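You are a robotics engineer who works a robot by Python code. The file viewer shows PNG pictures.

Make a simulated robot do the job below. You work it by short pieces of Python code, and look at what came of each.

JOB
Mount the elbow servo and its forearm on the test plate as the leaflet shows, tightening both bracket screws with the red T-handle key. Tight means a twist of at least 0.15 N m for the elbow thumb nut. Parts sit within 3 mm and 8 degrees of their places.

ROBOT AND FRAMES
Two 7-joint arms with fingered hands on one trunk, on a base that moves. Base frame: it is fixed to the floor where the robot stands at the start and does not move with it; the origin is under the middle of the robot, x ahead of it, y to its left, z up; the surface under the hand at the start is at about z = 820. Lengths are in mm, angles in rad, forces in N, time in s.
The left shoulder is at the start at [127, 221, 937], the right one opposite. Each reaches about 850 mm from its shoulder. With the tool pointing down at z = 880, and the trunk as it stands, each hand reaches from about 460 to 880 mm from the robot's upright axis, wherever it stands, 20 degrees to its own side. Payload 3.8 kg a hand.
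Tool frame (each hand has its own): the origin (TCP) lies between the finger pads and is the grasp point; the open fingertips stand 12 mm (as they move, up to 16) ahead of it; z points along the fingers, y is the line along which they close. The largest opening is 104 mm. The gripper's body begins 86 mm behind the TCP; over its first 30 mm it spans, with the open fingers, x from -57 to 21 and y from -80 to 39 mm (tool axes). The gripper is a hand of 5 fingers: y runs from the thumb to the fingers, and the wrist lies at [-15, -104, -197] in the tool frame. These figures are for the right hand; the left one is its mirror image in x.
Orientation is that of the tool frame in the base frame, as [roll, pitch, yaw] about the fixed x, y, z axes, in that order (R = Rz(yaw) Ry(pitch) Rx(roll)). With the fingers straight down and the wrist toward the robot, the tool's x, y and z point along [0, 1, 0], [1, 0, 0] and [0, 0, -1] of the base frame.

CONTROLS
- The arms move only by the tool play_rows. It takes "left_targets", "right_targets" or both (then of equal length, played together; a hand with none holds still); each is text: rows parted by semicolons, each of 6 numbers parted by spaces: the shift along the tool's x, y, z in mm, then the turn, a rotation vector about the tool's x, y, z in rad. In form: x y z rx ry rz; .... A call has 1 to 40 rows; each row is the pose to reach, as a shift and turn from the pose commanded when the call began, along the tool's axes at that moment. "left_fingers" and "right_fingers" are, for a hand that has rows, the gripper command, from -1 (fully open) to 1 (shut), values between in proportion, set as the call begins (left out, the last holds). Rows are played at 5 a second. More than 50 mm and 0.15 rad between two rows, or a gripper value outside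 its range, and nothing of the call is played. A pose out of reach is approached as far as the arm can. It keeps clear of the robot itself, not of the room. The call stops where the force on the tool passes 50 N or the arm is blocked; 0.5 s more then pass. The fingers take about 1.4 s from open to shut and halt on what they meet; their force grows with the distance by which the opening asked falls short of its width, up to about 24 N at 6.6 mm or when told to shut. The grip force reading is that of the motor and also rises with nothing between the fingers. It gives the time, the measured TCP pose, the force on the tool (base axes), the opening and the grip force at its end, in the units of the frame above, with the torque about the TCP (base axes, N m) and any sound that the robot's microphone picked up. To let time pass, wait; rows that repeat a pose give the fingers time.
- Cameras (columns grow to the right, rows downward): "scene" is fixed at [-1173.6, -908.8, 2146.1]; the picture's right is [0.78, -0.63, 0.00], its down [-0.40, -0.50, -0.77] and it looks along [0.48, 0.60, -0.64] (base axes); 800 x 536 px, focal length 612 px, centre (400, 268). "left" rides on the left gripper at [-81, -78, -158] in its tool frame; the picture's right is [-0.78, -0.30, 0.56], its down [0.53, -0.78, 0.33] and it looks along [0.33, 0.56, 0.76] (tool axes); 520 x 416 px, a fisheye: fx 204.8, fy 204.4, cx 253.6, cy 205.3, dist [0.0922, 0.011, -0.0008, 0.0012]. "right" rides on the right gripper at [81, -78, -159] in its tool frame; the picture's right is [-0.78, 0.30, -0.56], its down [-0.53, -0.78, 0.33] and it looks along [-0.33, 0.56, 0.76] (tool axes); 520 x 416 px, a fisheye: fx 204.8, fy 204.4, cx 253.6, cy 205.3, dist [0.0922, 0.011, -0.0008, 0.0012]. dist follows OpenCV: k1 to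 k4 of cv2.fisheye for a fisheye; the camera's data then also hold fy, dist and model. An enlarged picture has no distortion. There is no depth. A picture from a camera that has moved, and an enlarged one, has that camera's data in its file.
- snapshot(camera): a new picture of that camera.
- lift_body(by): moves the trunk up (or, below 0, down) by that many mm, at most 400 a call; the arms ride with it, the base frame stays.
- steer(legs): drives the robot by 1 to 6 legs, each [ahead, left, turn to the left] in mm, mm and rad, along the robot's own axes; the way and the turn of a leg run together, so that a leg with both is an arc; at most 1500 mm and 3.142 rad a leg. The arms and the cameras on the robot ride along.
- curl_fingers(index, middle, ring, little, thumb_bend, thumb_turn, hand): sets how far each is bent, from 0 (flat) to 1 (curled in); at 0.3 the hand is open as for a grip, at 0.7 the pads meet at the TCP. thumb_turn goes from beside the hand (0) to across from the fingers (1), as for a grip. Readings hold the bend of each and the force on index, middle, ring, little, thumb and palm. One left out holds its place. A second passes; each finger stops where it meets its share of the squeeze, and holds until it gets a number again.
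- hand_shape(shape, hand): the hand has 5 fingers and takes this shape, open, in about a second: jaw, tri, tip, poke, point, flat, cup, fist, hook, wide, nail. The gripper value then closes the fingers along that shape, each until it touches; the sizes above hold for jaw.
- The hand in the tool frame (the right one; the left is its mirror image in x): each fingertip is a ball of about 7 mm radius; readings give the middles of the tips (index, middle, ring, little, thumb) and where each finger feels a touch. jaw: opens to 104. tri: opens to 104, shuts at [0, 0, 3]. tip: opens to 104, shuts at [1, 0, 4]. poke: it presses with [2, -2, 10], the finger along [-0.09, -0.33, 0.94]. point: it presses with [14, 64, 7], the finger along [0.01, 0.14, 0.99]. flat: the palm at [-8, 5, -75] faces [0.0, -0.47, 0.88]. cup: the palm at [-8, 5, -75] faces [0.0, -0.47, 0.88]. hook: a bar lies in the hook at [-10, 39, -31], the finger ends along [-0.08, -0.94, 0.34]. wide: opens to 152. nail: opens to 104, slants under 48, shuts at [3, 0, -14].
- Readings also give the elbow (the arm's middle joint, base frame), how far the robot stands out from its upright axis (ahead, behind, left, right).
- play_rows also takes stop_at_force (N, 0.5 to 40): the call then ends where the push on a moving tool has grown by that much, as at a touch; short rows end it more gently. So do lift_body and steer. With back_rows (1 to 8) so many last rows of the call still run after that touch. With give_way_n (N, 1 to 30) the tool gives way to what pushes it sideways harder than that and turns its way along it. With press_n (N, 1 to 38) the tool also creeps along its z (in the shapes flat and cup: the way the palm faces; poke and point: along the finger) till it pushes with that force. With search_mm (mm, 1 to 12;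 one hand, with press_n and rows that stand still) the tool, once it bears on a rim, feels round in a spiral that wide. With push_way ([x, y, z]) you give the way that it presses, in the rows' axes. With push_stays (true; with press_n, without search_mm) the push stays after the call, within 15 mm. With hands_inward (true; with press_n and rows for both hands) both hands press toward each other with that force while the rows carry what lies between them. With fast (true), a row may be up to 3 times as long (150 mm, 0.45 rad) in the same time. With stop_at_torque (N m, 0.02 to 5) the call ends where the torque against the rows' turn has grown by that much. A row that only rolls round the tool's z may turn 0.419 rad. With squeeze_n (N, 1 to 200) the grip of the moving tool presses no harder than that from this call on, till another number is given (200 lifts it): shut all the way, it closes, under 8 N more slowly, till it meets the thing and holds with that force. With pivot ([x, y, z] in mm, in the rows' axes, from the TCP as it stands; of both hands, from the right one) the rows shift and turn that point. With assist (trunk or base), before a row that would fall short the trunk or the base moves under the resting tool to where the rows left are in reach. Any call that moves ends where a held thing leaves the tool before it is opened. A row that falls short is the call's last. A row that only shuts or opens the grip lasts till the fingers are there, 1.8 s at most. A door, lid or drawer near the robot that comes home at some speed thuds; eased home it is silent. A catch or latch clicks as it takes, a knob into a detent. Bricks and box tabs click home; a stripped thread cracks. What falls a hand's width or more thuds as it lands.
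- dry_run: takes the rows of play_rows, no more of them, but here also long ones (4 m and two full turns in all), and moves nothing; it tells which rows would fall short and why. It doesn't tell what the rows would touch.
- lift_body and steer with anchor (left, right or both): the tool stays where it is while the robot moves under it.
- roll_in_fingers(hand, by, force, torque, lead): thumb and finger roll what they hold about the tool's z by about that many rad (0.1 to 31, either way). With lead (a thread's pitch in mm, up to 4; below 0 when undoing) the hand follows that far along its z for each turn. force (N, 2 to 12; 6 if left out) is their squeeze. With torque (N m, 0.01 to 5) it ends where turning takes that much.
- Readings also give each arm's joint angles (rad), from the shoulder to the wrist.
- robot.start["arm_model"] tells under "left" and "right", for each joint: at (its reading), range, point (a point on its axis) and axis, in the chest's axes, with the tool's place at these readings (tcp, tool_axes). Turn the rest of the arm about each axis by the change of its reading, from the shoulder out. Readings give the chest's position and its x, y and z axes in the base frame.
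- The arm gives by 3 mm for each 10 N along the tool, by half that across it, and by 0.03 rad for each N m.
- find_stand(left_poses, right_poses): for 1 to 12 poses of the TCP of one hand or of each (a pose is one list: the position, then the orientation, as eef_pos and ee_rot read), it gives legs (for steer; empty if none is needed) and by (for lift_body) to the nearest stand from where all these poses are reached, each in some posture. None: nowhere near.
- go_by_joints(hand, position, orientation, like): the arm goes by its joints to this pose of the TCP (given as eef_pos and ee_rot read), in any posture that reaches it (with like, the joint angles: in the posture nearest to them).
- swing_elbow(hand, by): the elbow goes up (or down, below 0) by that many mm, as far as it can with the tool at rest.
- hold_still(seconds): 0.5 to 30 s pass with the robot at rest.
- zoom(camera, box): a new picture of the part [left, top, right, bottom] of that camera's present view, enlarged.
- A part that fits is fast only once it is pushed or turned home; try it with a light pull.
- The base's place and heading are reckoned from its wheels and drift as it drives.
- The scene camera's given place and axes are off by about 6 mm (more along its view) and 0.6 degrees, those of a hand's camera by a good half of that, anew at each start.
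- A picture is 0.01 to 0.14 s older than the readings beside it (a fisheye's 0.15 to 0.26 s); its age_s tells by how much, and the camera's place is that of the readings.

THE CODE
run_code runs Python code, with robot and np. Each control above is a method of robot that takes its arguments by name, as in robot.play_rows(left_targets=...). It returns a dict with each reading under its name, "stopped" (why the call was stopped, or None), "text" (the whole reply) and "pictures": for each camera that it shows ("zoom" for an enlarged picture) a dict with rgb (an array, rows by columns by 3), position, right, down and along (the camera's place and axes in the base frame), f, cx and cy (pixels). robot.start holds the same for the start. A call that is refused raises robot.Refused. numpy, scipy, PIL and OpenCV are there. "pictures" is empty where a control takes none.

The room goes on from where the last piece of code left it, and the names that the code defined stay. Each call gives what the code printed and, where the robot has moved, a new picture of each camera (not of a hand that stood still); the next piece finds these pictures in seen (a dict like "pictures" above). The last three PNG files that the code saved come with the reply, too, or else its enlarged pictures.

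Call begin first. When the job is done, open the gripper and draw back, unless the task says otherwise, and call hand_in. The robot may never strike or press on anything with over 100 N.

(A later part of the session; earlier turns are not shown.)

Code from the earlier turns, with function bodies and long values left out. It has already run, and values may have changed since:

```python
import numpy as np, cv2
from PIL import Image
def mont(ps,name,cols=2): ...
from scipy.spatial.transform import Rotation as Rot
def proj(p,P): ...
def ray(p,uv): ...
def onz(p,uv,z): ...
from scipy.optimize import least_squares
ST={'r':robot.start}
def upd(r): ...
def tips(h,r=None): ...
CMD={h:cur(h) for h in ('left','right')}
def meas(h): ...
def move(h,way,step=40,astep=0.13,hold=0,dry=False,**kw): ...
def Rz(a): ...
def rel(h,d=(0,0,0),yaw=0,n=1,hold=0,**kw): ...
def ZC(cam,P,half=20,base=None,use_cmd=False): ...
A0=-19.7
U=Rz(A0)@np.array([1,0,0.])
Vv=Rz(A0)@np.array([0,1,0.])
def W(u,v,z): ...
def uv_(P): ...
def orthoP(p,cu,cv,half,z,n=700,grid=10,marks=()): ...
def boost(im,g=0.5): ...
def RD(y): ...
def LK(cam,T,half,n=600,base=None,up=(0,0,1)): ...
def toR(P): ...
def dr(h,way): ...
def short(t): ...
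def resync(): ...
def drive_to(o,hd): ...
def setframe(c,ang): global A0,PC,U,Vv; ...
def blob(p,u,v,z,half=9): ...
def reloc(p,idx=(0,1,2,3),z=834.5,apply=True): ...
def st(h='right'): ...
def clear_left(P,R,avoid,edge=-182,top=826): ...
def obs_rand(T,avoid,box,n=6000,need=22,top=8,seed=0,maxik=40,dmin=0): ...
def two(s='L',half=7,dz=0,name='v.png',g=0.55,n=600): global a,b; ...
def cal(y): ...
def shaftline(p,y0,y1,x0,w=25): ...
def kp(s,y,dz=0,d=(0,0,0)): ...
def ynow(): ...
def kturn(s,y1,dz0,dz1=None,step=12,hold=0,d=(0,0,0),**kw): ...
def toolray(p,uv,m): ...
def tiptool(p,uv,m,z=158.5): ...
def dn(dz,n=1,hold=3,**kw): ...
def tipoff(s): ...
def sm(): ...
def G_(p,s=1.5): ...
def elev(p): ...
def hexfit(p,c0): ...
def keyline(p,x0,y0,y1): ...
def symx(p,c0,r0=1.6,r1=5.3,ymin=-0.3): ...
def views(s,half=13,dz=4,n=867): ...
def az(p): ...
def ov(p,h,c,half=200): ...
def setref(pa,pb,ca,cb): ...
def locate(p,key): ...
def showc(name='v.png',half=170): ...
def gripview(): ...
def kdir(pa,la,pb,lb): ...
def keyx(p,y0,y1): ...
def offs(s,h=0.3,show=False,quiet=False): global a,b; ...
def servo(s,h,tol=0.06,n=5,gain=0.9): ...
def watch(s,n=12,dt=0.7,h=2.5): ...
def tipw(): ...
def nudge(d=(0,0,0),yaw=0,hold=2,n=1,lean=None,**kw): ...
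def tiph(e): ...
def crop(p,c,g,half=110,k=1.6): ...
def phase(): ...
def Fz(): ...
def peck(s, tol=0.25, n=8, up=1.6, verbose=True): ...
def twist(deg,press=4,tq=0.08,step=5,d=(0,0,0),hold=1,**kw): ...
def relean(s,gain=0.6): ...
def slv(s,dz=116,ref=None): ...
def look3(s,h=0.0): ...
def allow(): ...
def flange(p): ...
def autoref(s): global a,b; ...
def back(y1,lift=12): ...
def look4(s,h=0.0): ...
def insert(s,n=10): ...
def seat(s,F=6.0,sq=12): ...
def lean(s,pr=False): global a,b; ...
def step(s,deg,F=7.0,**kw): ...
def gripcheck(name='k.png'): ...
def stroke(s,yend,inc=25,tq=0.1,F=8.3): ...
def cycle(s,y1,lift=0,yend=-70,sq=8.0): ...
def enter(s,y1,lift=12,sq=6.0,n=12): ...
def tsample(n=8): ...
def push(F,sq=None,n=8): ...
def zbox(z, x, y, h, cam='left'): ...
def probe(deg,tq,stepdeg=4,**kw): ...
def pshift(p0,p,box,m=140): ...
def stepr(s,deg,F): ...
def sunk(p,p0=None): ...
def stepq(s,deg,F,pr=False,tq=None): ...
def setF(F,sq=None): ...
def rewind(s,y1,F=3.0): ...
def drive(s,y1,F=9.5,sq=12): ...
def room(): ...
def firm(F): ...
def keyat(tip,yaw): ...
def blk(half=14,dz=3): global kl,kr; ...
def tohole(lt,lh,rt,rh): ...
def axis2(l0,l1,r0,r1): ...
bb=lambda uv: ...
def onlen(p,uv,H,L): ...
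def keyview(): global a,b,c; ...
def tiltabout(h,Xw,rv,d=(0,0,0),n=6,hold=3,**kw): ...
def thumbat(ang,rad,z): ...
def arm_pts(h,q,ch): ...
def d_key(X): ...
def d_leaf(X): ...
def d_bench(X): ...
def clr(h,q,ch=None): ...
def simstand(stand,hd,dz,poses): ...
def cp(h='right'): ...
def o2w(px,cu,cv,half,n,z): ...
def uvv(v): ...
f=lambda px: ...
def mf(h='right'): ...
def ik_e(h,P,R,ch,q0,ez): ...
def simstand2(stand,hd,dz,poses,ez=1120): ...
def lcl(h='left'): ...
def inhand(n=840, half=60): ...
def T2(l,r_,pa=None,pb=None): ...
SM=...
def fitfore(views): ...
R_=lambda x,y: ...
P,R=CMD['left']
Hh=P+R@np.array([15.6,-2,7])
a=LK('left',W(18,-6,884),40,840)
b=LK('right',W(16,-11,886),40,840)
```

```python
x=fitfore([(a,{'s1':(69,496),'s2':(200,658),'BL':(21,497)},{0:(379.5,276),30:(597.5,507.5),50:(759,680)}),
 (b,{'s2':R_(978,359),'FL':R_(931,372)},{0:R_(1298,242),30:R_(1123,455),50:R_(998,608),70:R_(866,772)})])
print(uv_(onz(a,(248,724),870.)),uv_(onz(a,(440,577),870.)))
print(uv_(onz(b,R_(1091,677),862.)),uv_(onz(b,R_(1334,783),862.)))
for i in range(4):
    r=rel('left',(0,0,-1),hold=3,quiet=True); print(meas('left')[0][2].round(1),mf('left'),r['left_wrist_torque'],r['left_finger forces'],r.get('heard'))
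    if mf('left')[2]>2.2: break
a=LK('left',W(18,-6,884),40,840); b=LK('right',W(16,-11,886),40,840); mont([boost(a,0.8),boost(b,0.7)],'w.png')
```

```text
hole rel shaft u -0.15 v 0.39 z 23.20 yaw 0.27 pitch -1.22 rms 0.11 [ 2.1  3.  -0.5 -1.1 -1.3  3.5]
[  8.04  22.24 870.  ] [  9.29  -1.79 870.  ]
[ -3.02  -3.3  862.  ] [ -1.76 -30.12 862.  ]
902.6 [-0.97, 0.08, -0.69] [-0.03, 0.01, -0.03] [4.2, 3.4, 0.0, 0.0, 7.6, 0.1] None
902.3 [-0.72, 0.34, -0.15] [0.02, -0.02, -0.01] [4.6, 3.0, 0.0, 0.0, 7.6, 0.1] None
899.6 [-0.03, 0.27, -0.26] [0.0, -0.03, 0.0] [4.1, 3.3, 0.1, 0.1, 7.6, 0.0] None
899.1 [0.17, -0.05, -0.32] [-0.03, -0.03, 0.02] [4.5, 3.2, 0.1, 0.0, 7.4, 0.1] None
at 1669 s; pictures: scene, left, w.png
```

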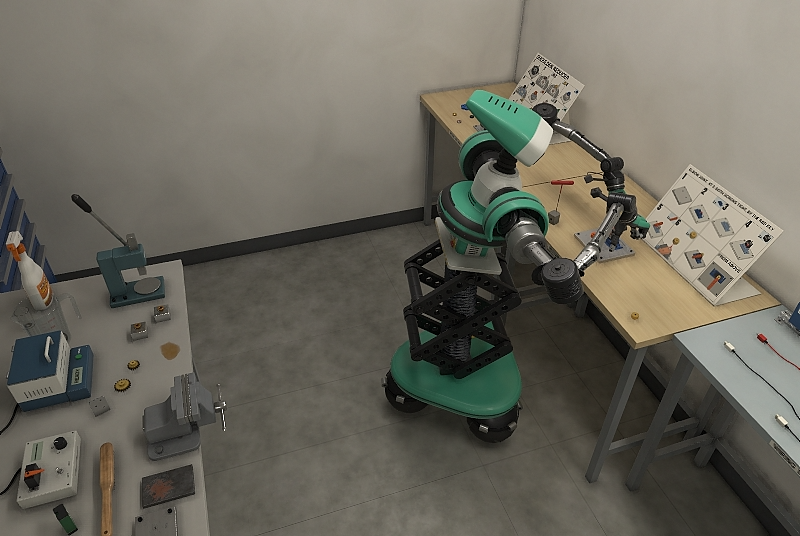

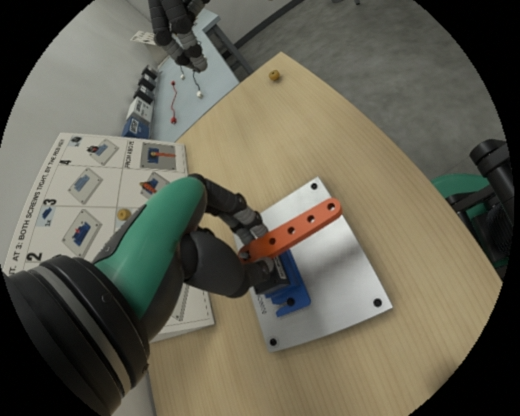

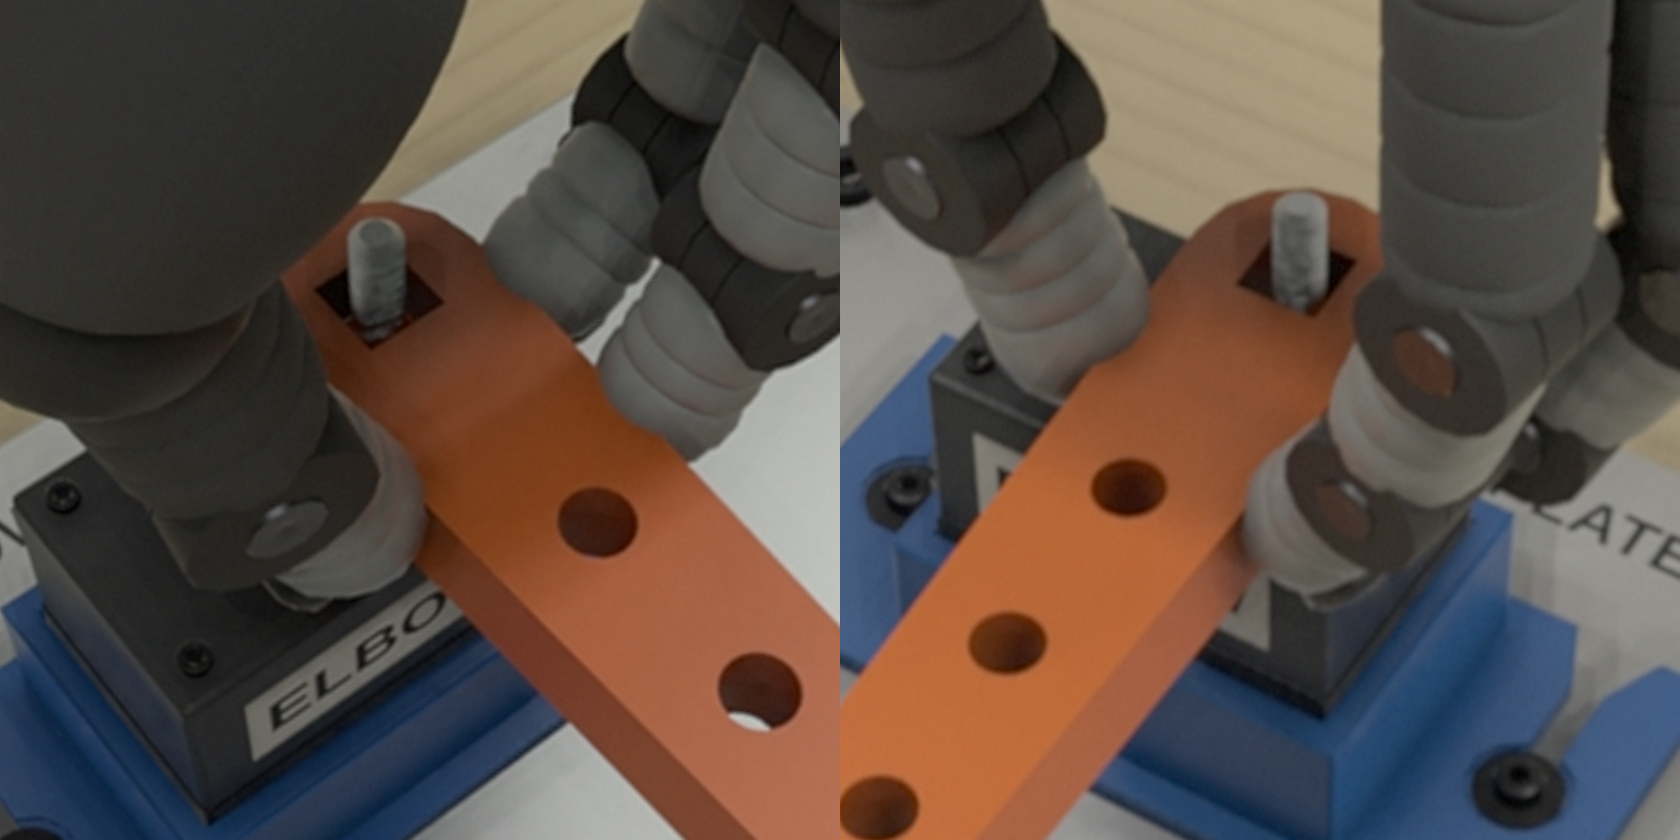

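```python
for i in range(9):
    r=rel('left',(0,0,-1),hold=3,quiet=True); print(meas('left')[0][2].round(1),mf('left'),r['left_wrist_torque'],r['left_finger forces'],r.get('heard'))
    if mf('left')[2]>2.2 or r.get('heard'): break
a=LK('left',W(18,-6,884),40,840); b=LK('right',W(16,-11,886),40,840); mont([boost(a,0.8),boost(b,0.7)],'w.png')
```

```text
898.1 [-0.38, 0.34, -0.14] [0.02, 0.02, 0.0] [4.4, 3.5, 0.0, 0.0, 8.0, 0.0] None
897.4 [-0.7, -0.52, -0.11] [0.0, -0.03, 0.0] [4.5, 3.8, 0.0, 0.0, 7.8, 0.0] None
895.5 [-0.31, 0.14, -0.24] [0.0, -0.03, 0.02] [4.2, 3.7, 0.0, 0.1, 7.9, 0.1] None
894.9 [-0.35, 0.03, 0.2] [0.0, -0.01, -0.02] [4.1, 3.6, 0.1, 0.0, 7.8, 0.1] None
894.4 [-0.34, 0.38, 0.74] [-0.01, -0.03, 0.03] [4.4, 3.5, 0.0, 0.0, 8.0, 0.1] None
894.8 [-0.22, 0.67, 2.91] [-0.03, -0.01, 0.04] [4.2, 3.5, 0.0, 0.0, 8.0, 0.0] None
at 1678 s; pictures: scene, left, w.png
```

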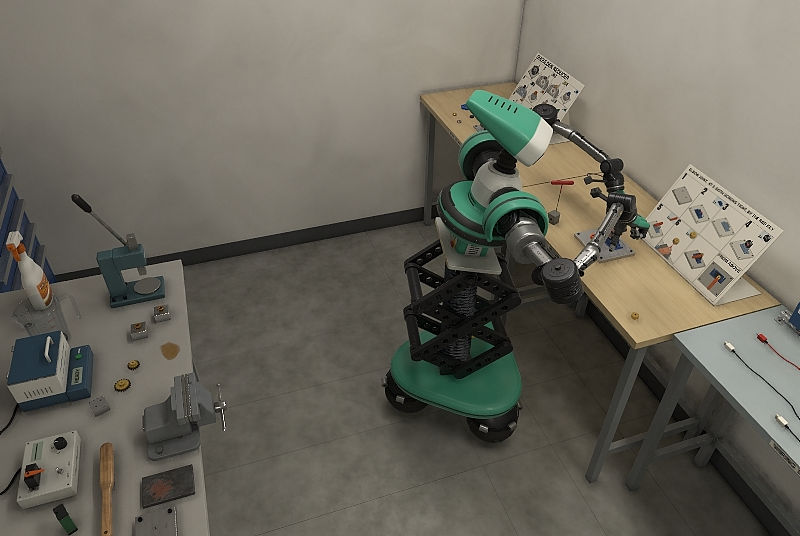

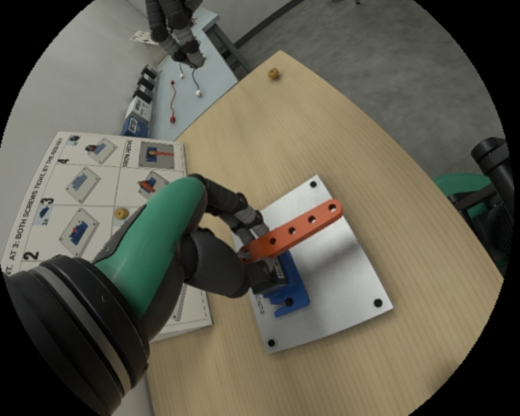

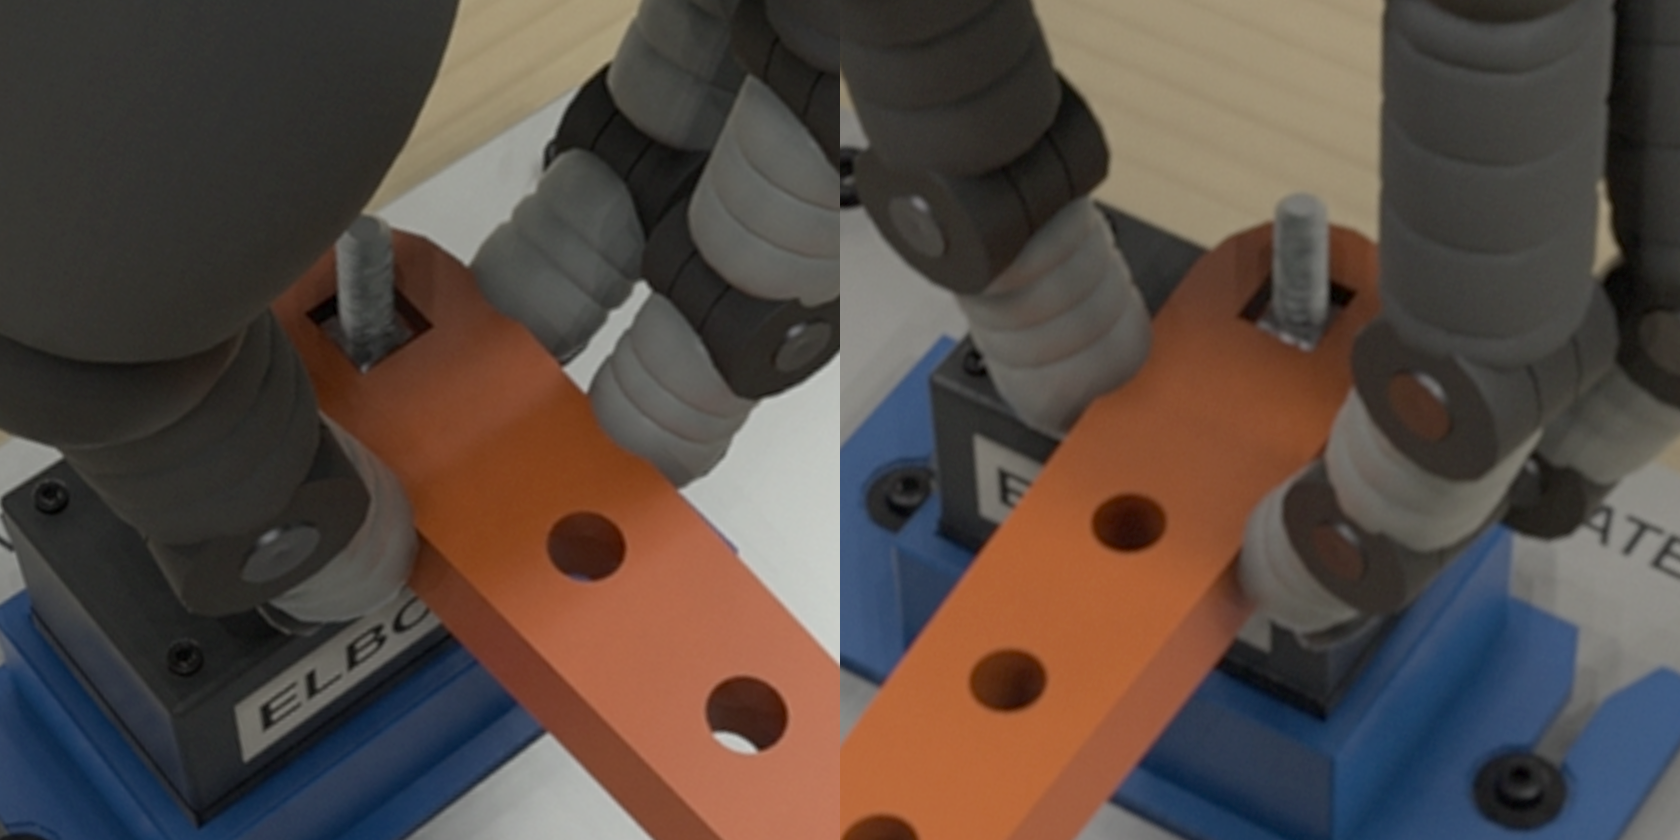

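```python
for i in range(3):
    r=rel('left',(0,0,-0.7),hold=3,quiet=True); print(meas('left')[0][2].round(1),mf('left'),r['left_wrist_torque'],r['left_finger forces'],r.get('heard'))
    if mf('left')[2]>4.8 or r.get('heard'): break
a0=LK('right',W(16,-11,886),40,840)
rel('left',(0,0,1.5),hold=2,quiet=True); print(mf('left'))
rel('left',hold=5,fingers=0.1,quiet=True); st('left'); resync()
rel('left',(0,0,55),n=5,hold=3); lcl()
b=LK('right',W(16,-11,886),40,840); mont([boost(a0,0.7),boost(b,0.7)],'w.png')
```

```text
894.5 [-0.22, 0.54, 4.17] [0.03, -0.01, -0.01] [4.0, 3.7, 0.0, 0.1, 8.5, 0.0] None
894.4 [-0.56, 0.66, 5.02] [-0.06, -0.05, 0.04] [4.4, 3.3, 0.0, 0.1, 8.7, 0.1] None
[-0.31, 1.09, 3.38]
1685.6 [0.4, 0.3, 0.4] [-0.01, -0.03, -0.02] w 45.8 [0.0, 0.1, 0.0, 0.0, 0.0, 0.0] [[-7.9, 30.8, 5.4], [9.0, 30.7, 3.4], [25.1, -6.9, -55.2], [1.1, -30.9, 3.7]] [] 
t1687.4 left [488.6 -41.7 947.3] yaw -111.0 z [-0.012, 0.01, -1.0] F [0.6, -0.2, 0.5] T [0.02, 0.02, 0.02] w 45.8 g 0.0 ff [0.1, 0.0, 0.0, 0.0, 0.0, 0.0]
   err [0.5 0.8 0.5] [0. 0. 0.]
  tcp [  9.1 -12.6 947.3] yaw -88.9 elbow [ -83.  401. 1153.] clear key/leaflet/bench [102, 154, 114] [ 2.09  0.61 -1.75  1.76  1.99 -0.9  -0.28]
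at 1688 s; pictures: scene, left, w.png
```

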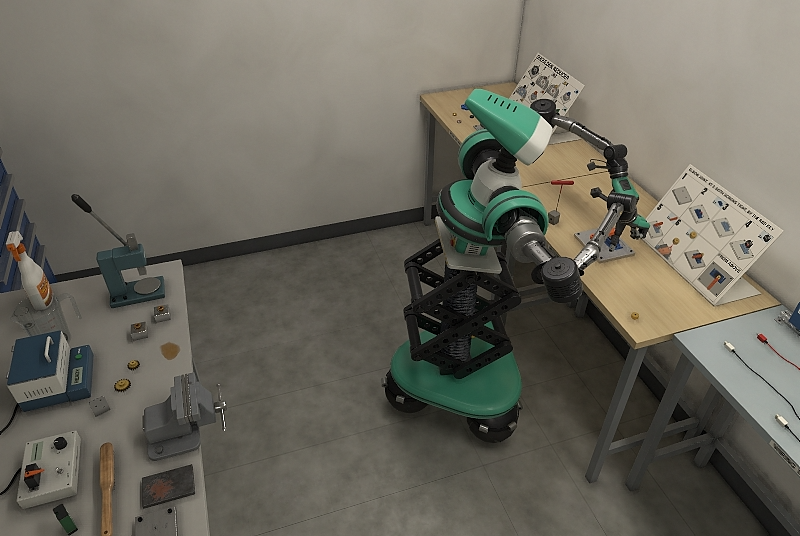

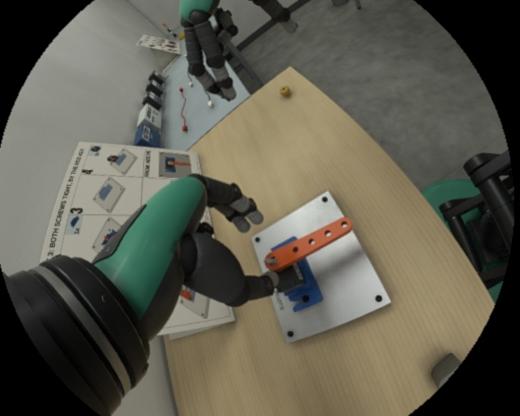

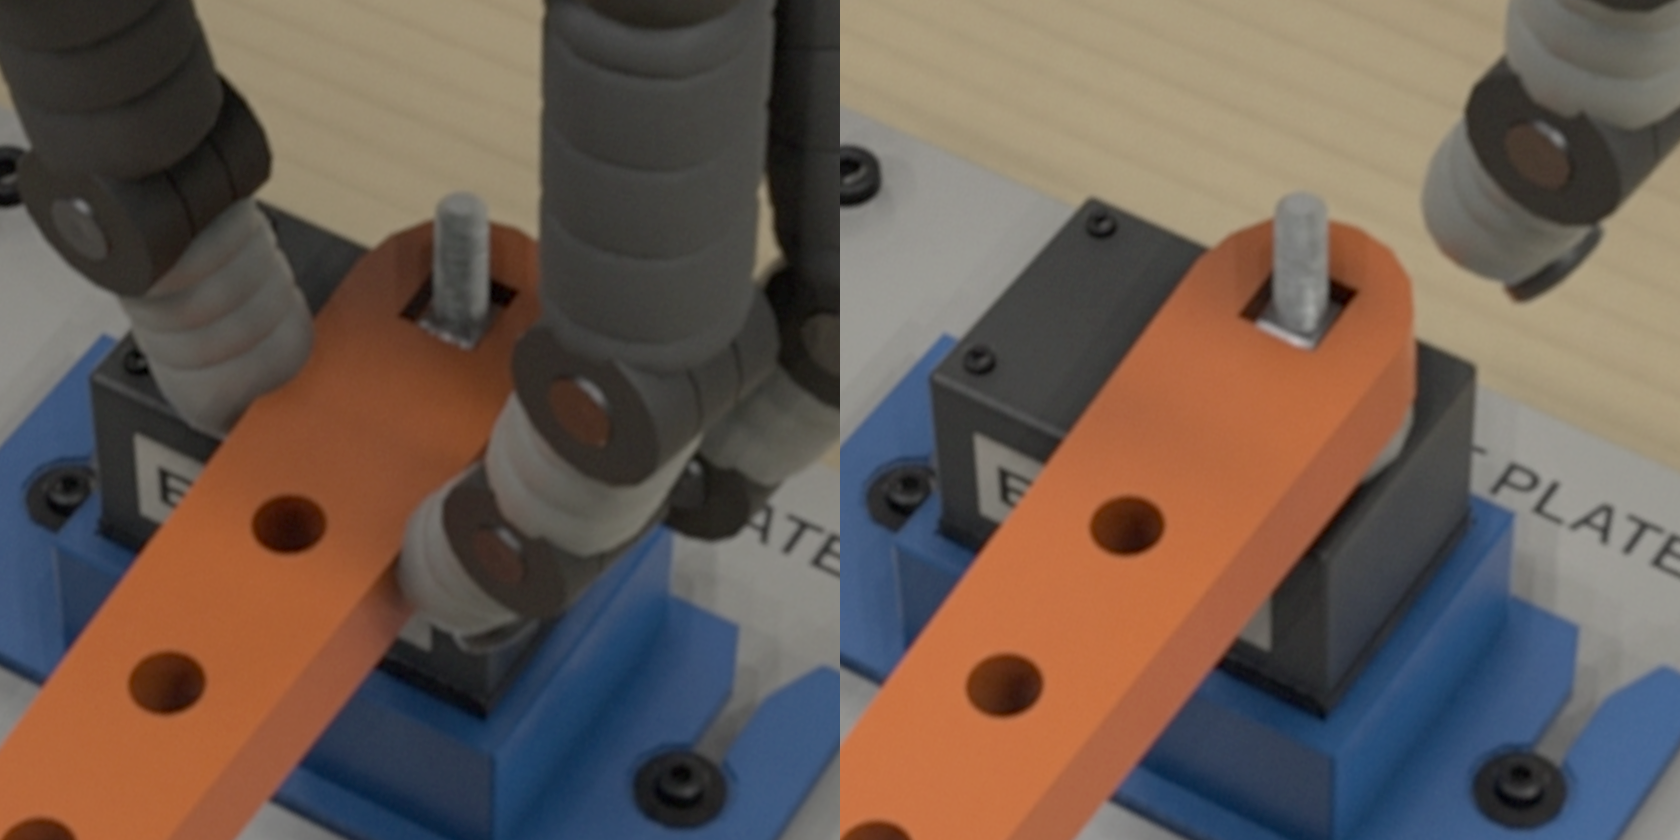

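```python
way=[(W(15,-5,1010),RD(-85)),(W(150,130,1030),RD(-70))]; t=dr('left',way); print(t)
if t.startswith('every'):
    move('left',way); lcl()
    r=upd(robot.hand_shape(shape='fist',hand='left')); resync()
    # where things go with the drive
    def after(P,stand,hd): q=toR(P); return uv_(W(stand[0],stand[1],0)+Rz(hd+A0)@q).round()
    for nm,P in (('L',meas('left')[0]),('Lelb',ST['r']['left_elbow']),('R',meas('right')[0]),('Relb',ST['r']['right_elbow'])): print(nm,after(P,(-515,190),0))
    simstand2((-515,190),0,0,[('obs','left',(110,260,880),-60)])
    print(uv_(meas('right')[0]),ST['r']['right_joint angles'])
```

```text
every row is in reach
t1691.5 left [ 672.2   38.4 1030.7] yaw -92.0 z [-0.0, -0.004, -1.0] F [-0.3, 1.0, 0.5] T [0.0, -0.01, 0.02] w 45.9 g 0.0 ff [0.1, 0.1, 0.1, 0.0, 0.0, 0.1]
   err [-0.55  1.03  0.7 ] [-3.6  0.1  1.8]
  tcp [ 149.1  130.7 1030.7] yaw -69.9 elbow [-110.  453. 1163.] clear key/leaflet/bench [160, 114, 198] [ 2.18  0.81 -1.7   1.44  2.06 -1.15 -0.41]
L [  87.  336. 1032.]
Lelb [-232.  602. 1162.]
R [-86. -35. 999.]
Relb [-401. -323. 1110.]
   obs left e 0.000 mg 0.70 j3 [ 1.99  0.61 -1.86  1.39  2.01 -0.82 -0.42] elb [-189.  556. 1120.] [73, 199, 46]
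[ -96.35 -196.83  999.4 ] [-0.442, 1.648, 1.061, 2.325, 1.681, -1.197, 0.344]
at 1693 s; pictures: scene, left
```

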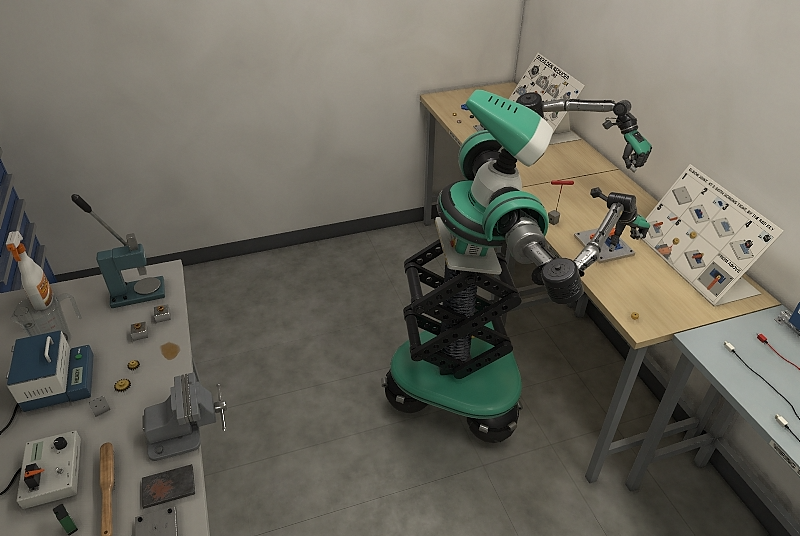

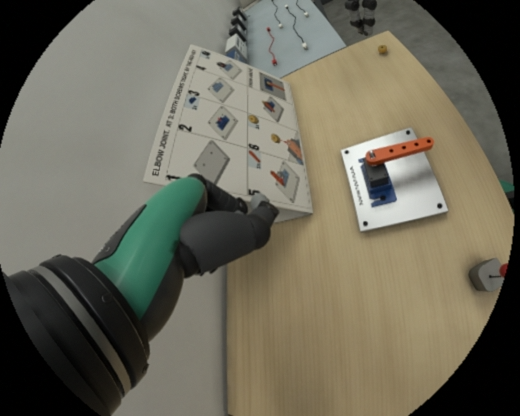

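```python
drive_to(W(-515,190,0),A0)
p=cp(); z=ZC('right',W(0,0,835),90,p)
try: reloc(z,z=837.5,idx=(0,1,2,3),apply=False)
except Exception as e: print(e)
Image.fromarray(orthoP(z,0,0,120,837.5,600,20)).save('v.png')
way=[(W(110,265,885),RD(-60))]; t=dr('left',way); print(t)
if t.startswith('every'): move('left',way,hold=2); lcl()
way=[(W(-121,-356,1000),RD(0)),(W(-121,-356,905),RD(0))]; t=dr('right',way); print(t)
if t.startswith('every'): move('right',way,hold=4,fingers=0.05); lcl('right')
s=ZC('right',W(-121,-356,835),40,cp()); mont([boost(orthoP(s,-121,-356,30,837.5,600,10),0.8),boost(LK('right',W(-121,-356,833),25,600),0.8),boost(LK('left',W(21,-11,890),35,600),0.7)],'w.png',3)
```

```text
None [78.8, 343.7, -0.389] (array([-515.58,  190.24]), np.float64(-0.17725804794458355)) [664.0, 376.0, 482.0, 578.0]
shift [ 0.72 -0.77] turn -0.09 scale 1.0036
every row is in reach
t1699.9 left [683.6 175.2 886. ] yaw -82.1 z [0.001, 0.001, -1.0] F [-0.1, -0.4, -0.7] T [0.0, -0.01, -0.02] w 0.0 g 0.1 ff [0.0, 0.0, 0.0, 0.0, 0.0, 0.2]
   err [-2.91 -2.29  1.  ] [ 0.7 -0.9  0.3]
  tcp [108.2 261.8 886. ] yaw -60.0 elbow [-188.  563. 1111.] clear key/leaflet/bench [76, 203, 53] [ 1.95  0.64 -1.79  1.41  1.94 -0.86 -0.39]
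every row is in reach
t1703.3 right [ 238.7 -310.6  906.8] yaw -22.2 z [-0.003, 0.007, -1.0] F [-0.4, 0.1, 0.5] T [0.01, 0.03, -0.03] w 48.9 g 0.1 ff [0.1, 0.1, 0.1, 0.0, 0.1, 0.0]
   err [-0.05  0.29  1.8 ] [ 6.7  3.3 -1.9]
  tcp [-121.2 -355.8  906.8] yaw -0.1 elbow [-514. -294.  969.] clear key/leaflet/bench [366, 250, 75] [-0.46  1.01  1.12  1.92  1.37 -1.4  -0.16]
at 1703 s; pictures: scene, right, left, v.png, w.png
```

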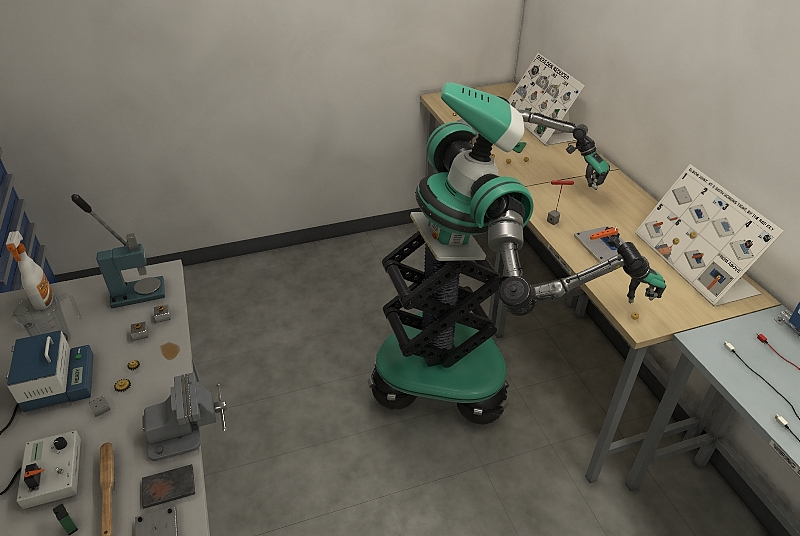

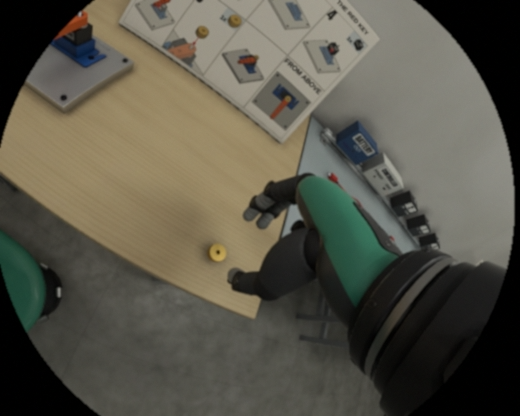

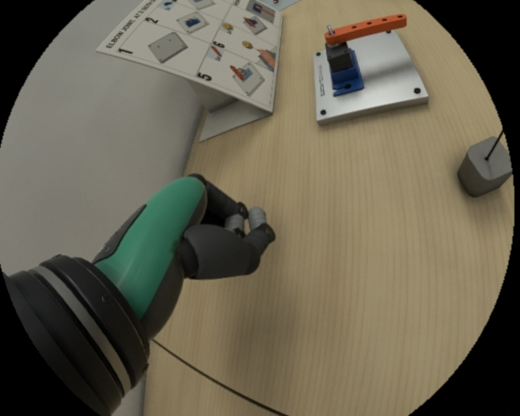

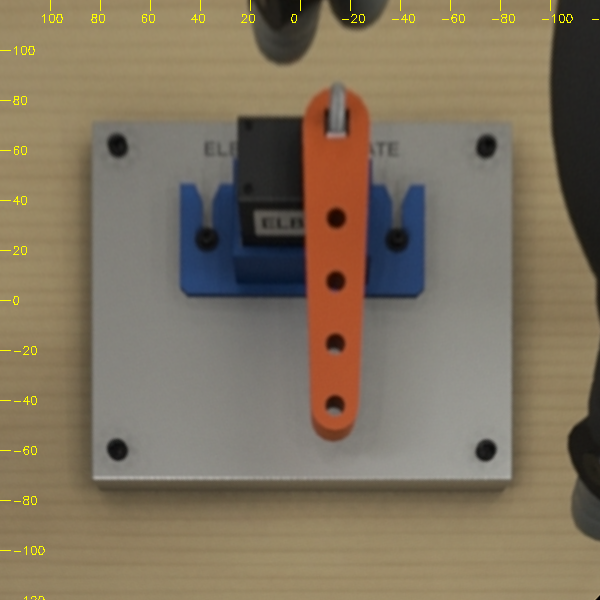

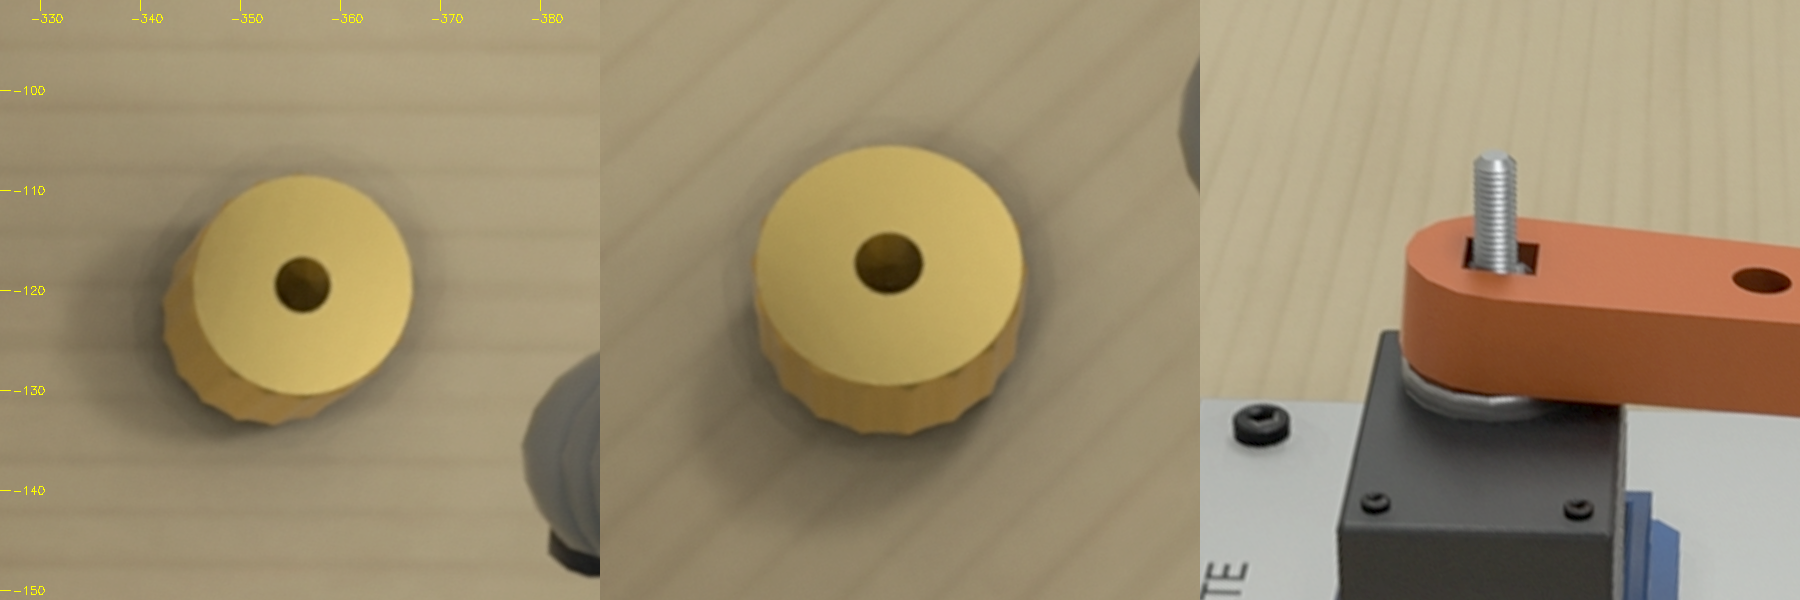

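```python
c=LK('scene',W(-120,-356,833),25,600); l2=LK('left',W(23,-8,893),16,600)
pl=cp('left'); print(proj(pl,W(-120,-356,833)))
try: l3=LK('left',W(-120,-356,830),25,600)
except Exception as e: print(e); l3=c
mont([boost(c,0.8),boost(l3,0.7),boost(l2,0.7)],'w.png',3); print(uv_(l2['position']),l2['along'],c['along'],l3['along'])
```

```text
[380.42 -24.41]
(np.float64(380.6990220483326), np.float64(-23.224843453497698))
[   0.23  290.46 1044.4 ] [-0.27 -0.85 -0.45] [ 0.7   0.3  -0.65] [ 0.7   0.3  -0.65]
at 1703 s; pictures: w.png
```

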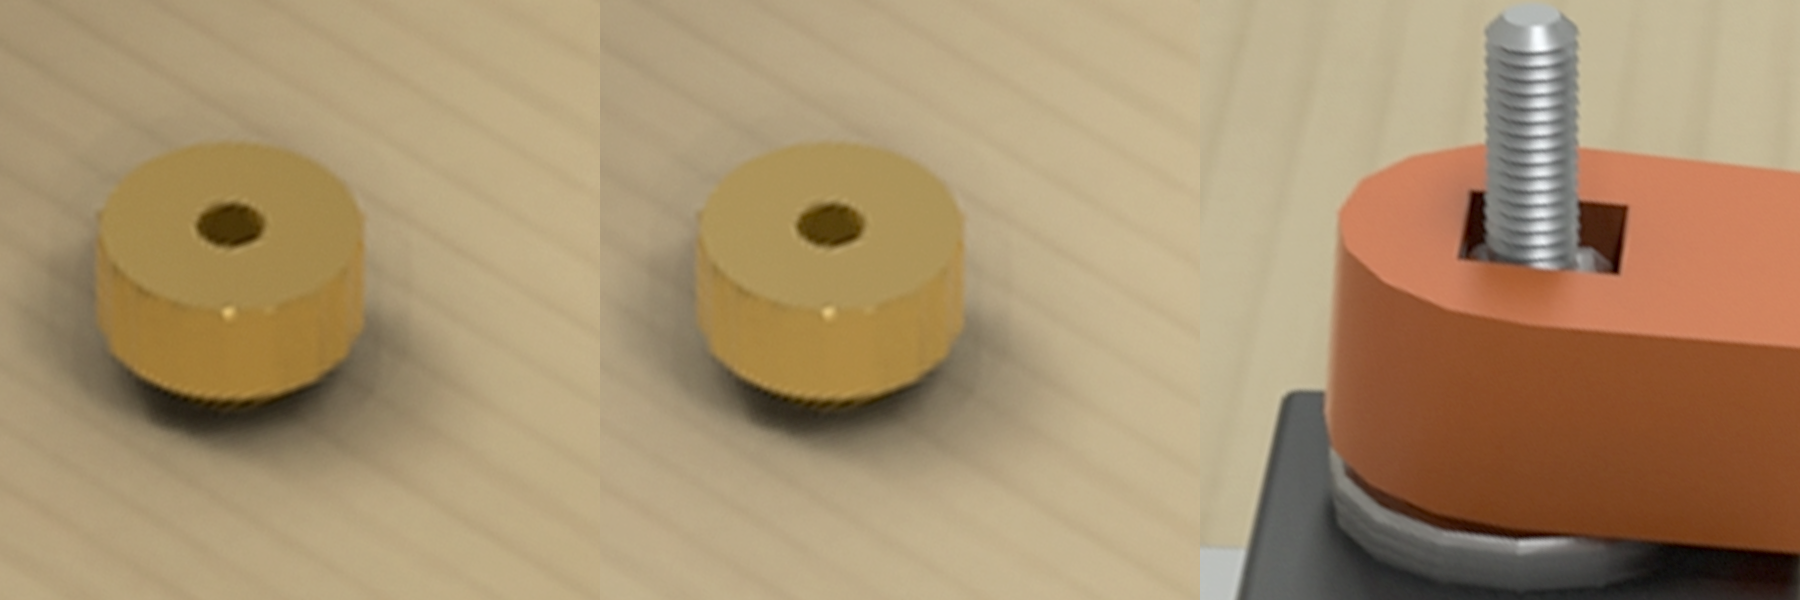

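```python
resync()
move('right',(W(-119.5,-356.2,850),RD(0)),step=20,hold=2,fingers=0.2); print(uv_(meas('right')[0]))
r=rel('right',(0,0,-20),n=20,stop_at_force=1.5); st()
r=rel('right',hold=3,quiet=True); print(mf(),r['right_finger forces'],uv_(meas('right')[0]))
s=ZC('right',W(-121,-356,835),50,cp()); mont([boost(orthoP(s,-120,-356,35,837.5,700,10,marks=[uv_(t)[:2] for t in tips('right')]),0.8),boost(LK('scene',W(-120,-356,840),40,700),0.8)],'w.png')
```

```text
t1704.5 right [ 238.6 -313.3  849.4] yaw -22.2 z [0.003, -0.004, -1.0] F [0.9, -1.2, -0.6] T [0.04, -0.02, 0.01] w 41.3 g 0.1 ff [0.0, 0.0, 0.0, 0.0, 0.1, 0.1]
   err [-1.47 -1.66 -0.6 ] [-3.6 -3.5 -0.9]
[-120.23 -358.29  849.4 ]
STOPPED: stopped in row 20 (right hand): the force on the tool changed by as much as was asked; the commanded pose now lies on the row's line, as far along as the tool got
t1709.0 right [ 241.2 -313.5  832.4] yaw -22.2 z [0.003, -0.004, -1.0] F [-0.2, -1.3, 1.4] T [0.05, 0.0, -0.01] w 42.0 g 0.2 ff [0.3, 0.1, 0.1, 0.0, 0.6, 0.1]
   err [ 1.57 -1.36  2.58] [-2.5 -2.5 -0.6]
    ["stopped in row 20 (right hand): the force on the tool changed by as much as was asked; the commanded pose now lies on the row's line, as far along as the tool got"]
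1709.0 [-0.2, -1.3, 1.4] [0.05, 0.0, -0.01] w 42.0 [0.3, 0.1, 0.1, 0.0, 0.6, 0.1] [[9.5, 28.2, 3.5], [-9.5, 28.1, 3.6], [-25.3, -6.7, -55.3], [-0.2, -29.4, 3.1]] ['right_touch: [[13.9, 28.3, 11.9], -, -, -, [3.3, -31.8, 12.2]]'] 
[0.22, 0.17, 0.99] [0.4, 0.0, 0.0, 0.0, 0.7, 0.0] [-117.79 -357.41  832.4 ]
at 1710 s; pictures: scene, right, w.png
```

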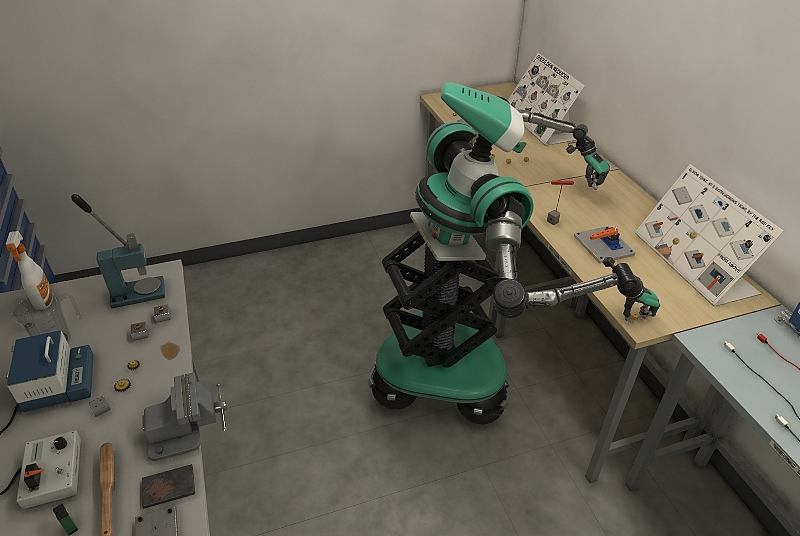

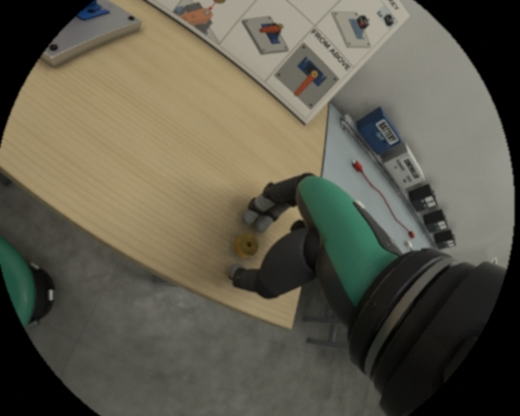

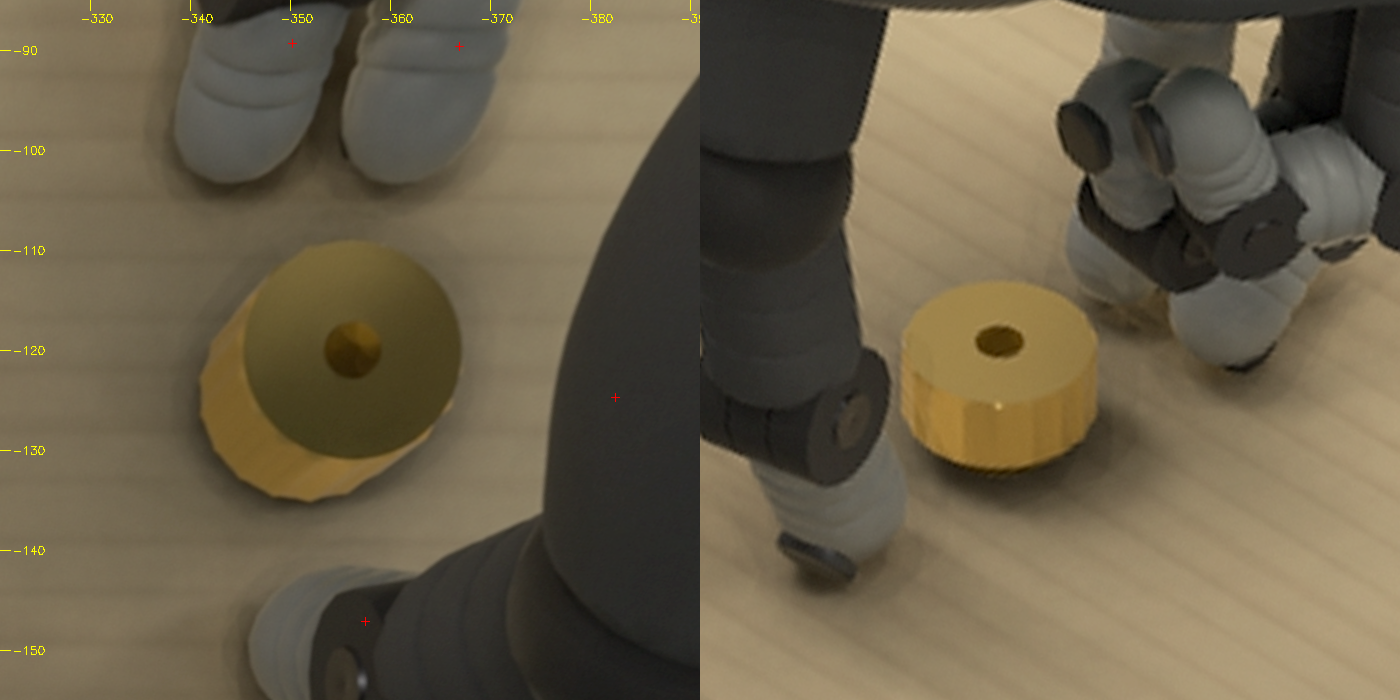

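```python
resync(); rel('right',np.array([0,0,2.8])-U*0.8-Vv*0.9,hold=3,quiet=True); print(uv_(meas('right')[0]))
rel('right',hold=9,fingers=0.85,squeeze_n=7); st()
s=ZC('right',W(-121,-356,835),50,cp()); n0=orthoP(s,-120,-356,35,836.2,700,10); mont([boost(n0,0.8),boost(LK('scene',W(-120,-356,840),40,700),0.8)],'w.png')
```

```text
[-120.39 -357.92  835.9 ]
t1713.8 right [ 238.7 -312.9  835.9] yaw -22.2 z [0.003, -0.004, -1.0] F [0.0, -0.2, 0.3] T [0.01, -0.03, 0.01] w 16.0 g 5.2 ff [3.2, 2.2, 0.1, 0.0, 4.6, 0.0]
   err [-1.42  1.03  0.7 ] [0. 0. 0.]
1713.8 [0.0, -0.2, 0.3] [0.01, -0.03, 0.01] w 16.0 [3.2, 2.2, 0.1, 0.0, 4.6, 0.0] [[8.8, 13.7, 4.0], [-9.1, 13.5, 4.1], [-25.3, -6.0, -63.6], [-0.2, -16.6, 2.0]] ['right_touch: [[6.6, 10.3, 3.7], [-6.2, 9.2, 2.3], -, -, [0.8, -11.2, 2.3]]']
at 1714 s; pictures: scene, right, w.png
```

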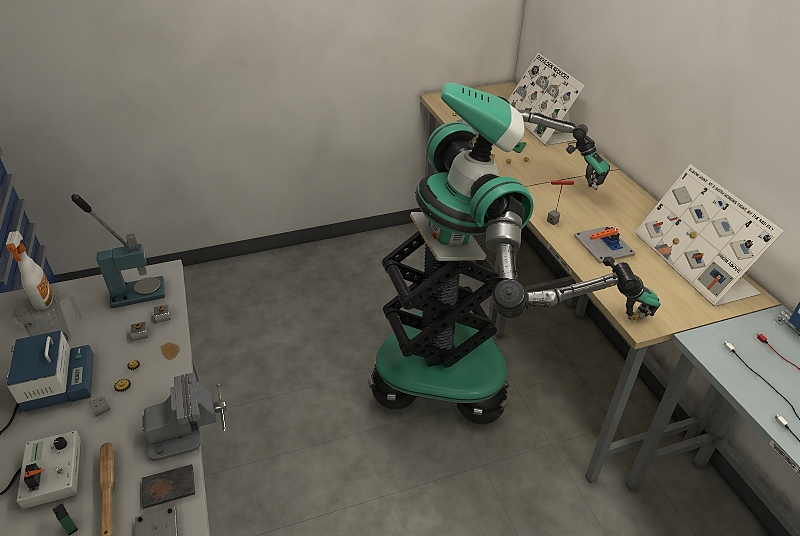

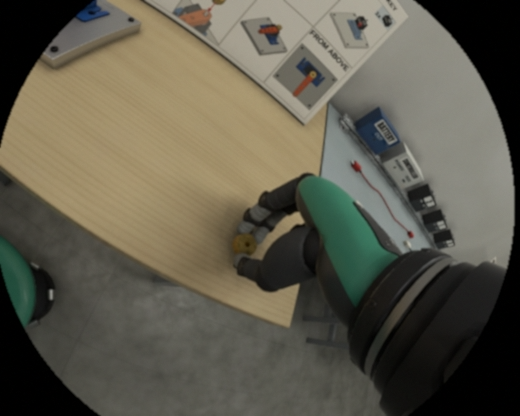

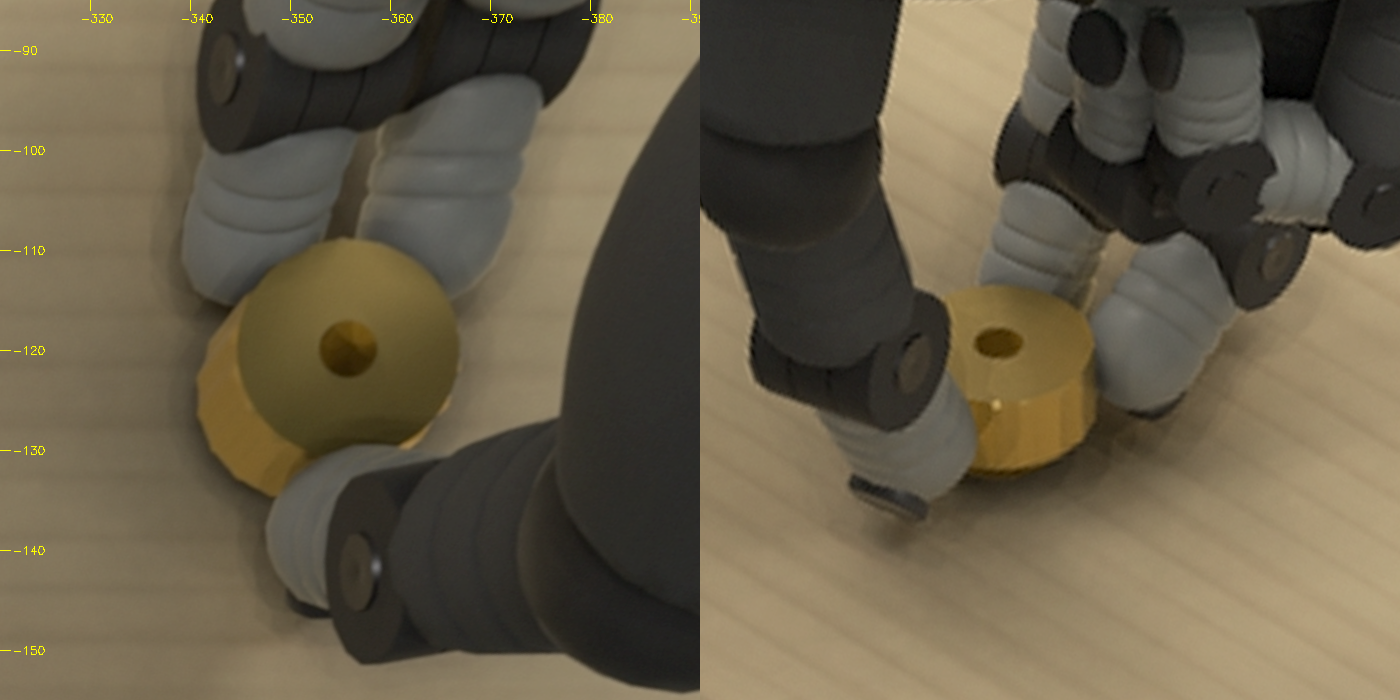

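```python
rel('right',(0,0,24),n=3,hold=1,quiet=True); st()
way=[(W(-121,-356,950),RD(0)),(W(22.5,-13,950),RD(5)),(W(22.5,-13,934),RD(5))]; t=dr('right',way); print(t)
if t.startswith('every'): move('right',way,step=30,hold=4); st(); lcl('right')
def nutview(zc=905,half=30):
    global a,b
    a=LK('left',W(23,-8,zc-4),half,840); b=LK('right',W(22,-13,zc),half,840); mont([boost(a,0.7),boost(b,0.7)],'w.png')
nutview(915,32)
```

```text
1714.8 [0.5, 0.1, 0.1] [0.04, -0.03, 0.02] w 16.0 [3.0, 2.1, 0.0, 0.0, 4.7, 0.0] [[8.8, 13.7, 4.0], [-9.1, 13.5, 4.1], [-25.3, -6.0, -63.6], [-0.2, -16.6, 2.0]] ['right_touch: [[5.8, 9.9, 4.2], [-5.7, 8.9, 4.0], -, -, [-0.8, -10.3, 3.3]]'] 
every row is in reach
t1719.3 right [500.3 -43.6 932.4] yaw -16.9 z [-0.003, 0.004, -1.0] F [-0.6, -0.5, -0.8] T [0.04, -0.01, -0.03] w 15.8 g 5.5 ff [3.6, 1.9, 0.1, 0.0, 4.9, 0.0]
   err [-0.51  3.53 -1.6 ] [3.9 2.6 2.8]
1719.3 [-0.6, -0.5, -0.8] [0.04, -0.01, -0.03] w 15.8 [3.6, 1.9, 0.1, 0.0, 4.9, 0.0] [[8.8, 13.7, 4.0], [-9.1, 13.5, 4.1], [-24.5, -3.8, -64.5], [-0.2, -17.0, 2.6]] ['right_touch: [[6.8, 9.7, 4.3], [-6.7, 8.8, 3.9], -, -, [0.9, -11.1, 3.0]]'] 
  tcp [ 20.7  -9.9 932.4] yaw 5.2 elbow [-306. -274. 1174.] clear key/leaflet/bench [105, 138, 98] [-0.61  2.09  0.92  2.1   1.33 -1.01  1.01]
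at 1719 s; pictures: scene, right, w.png
```

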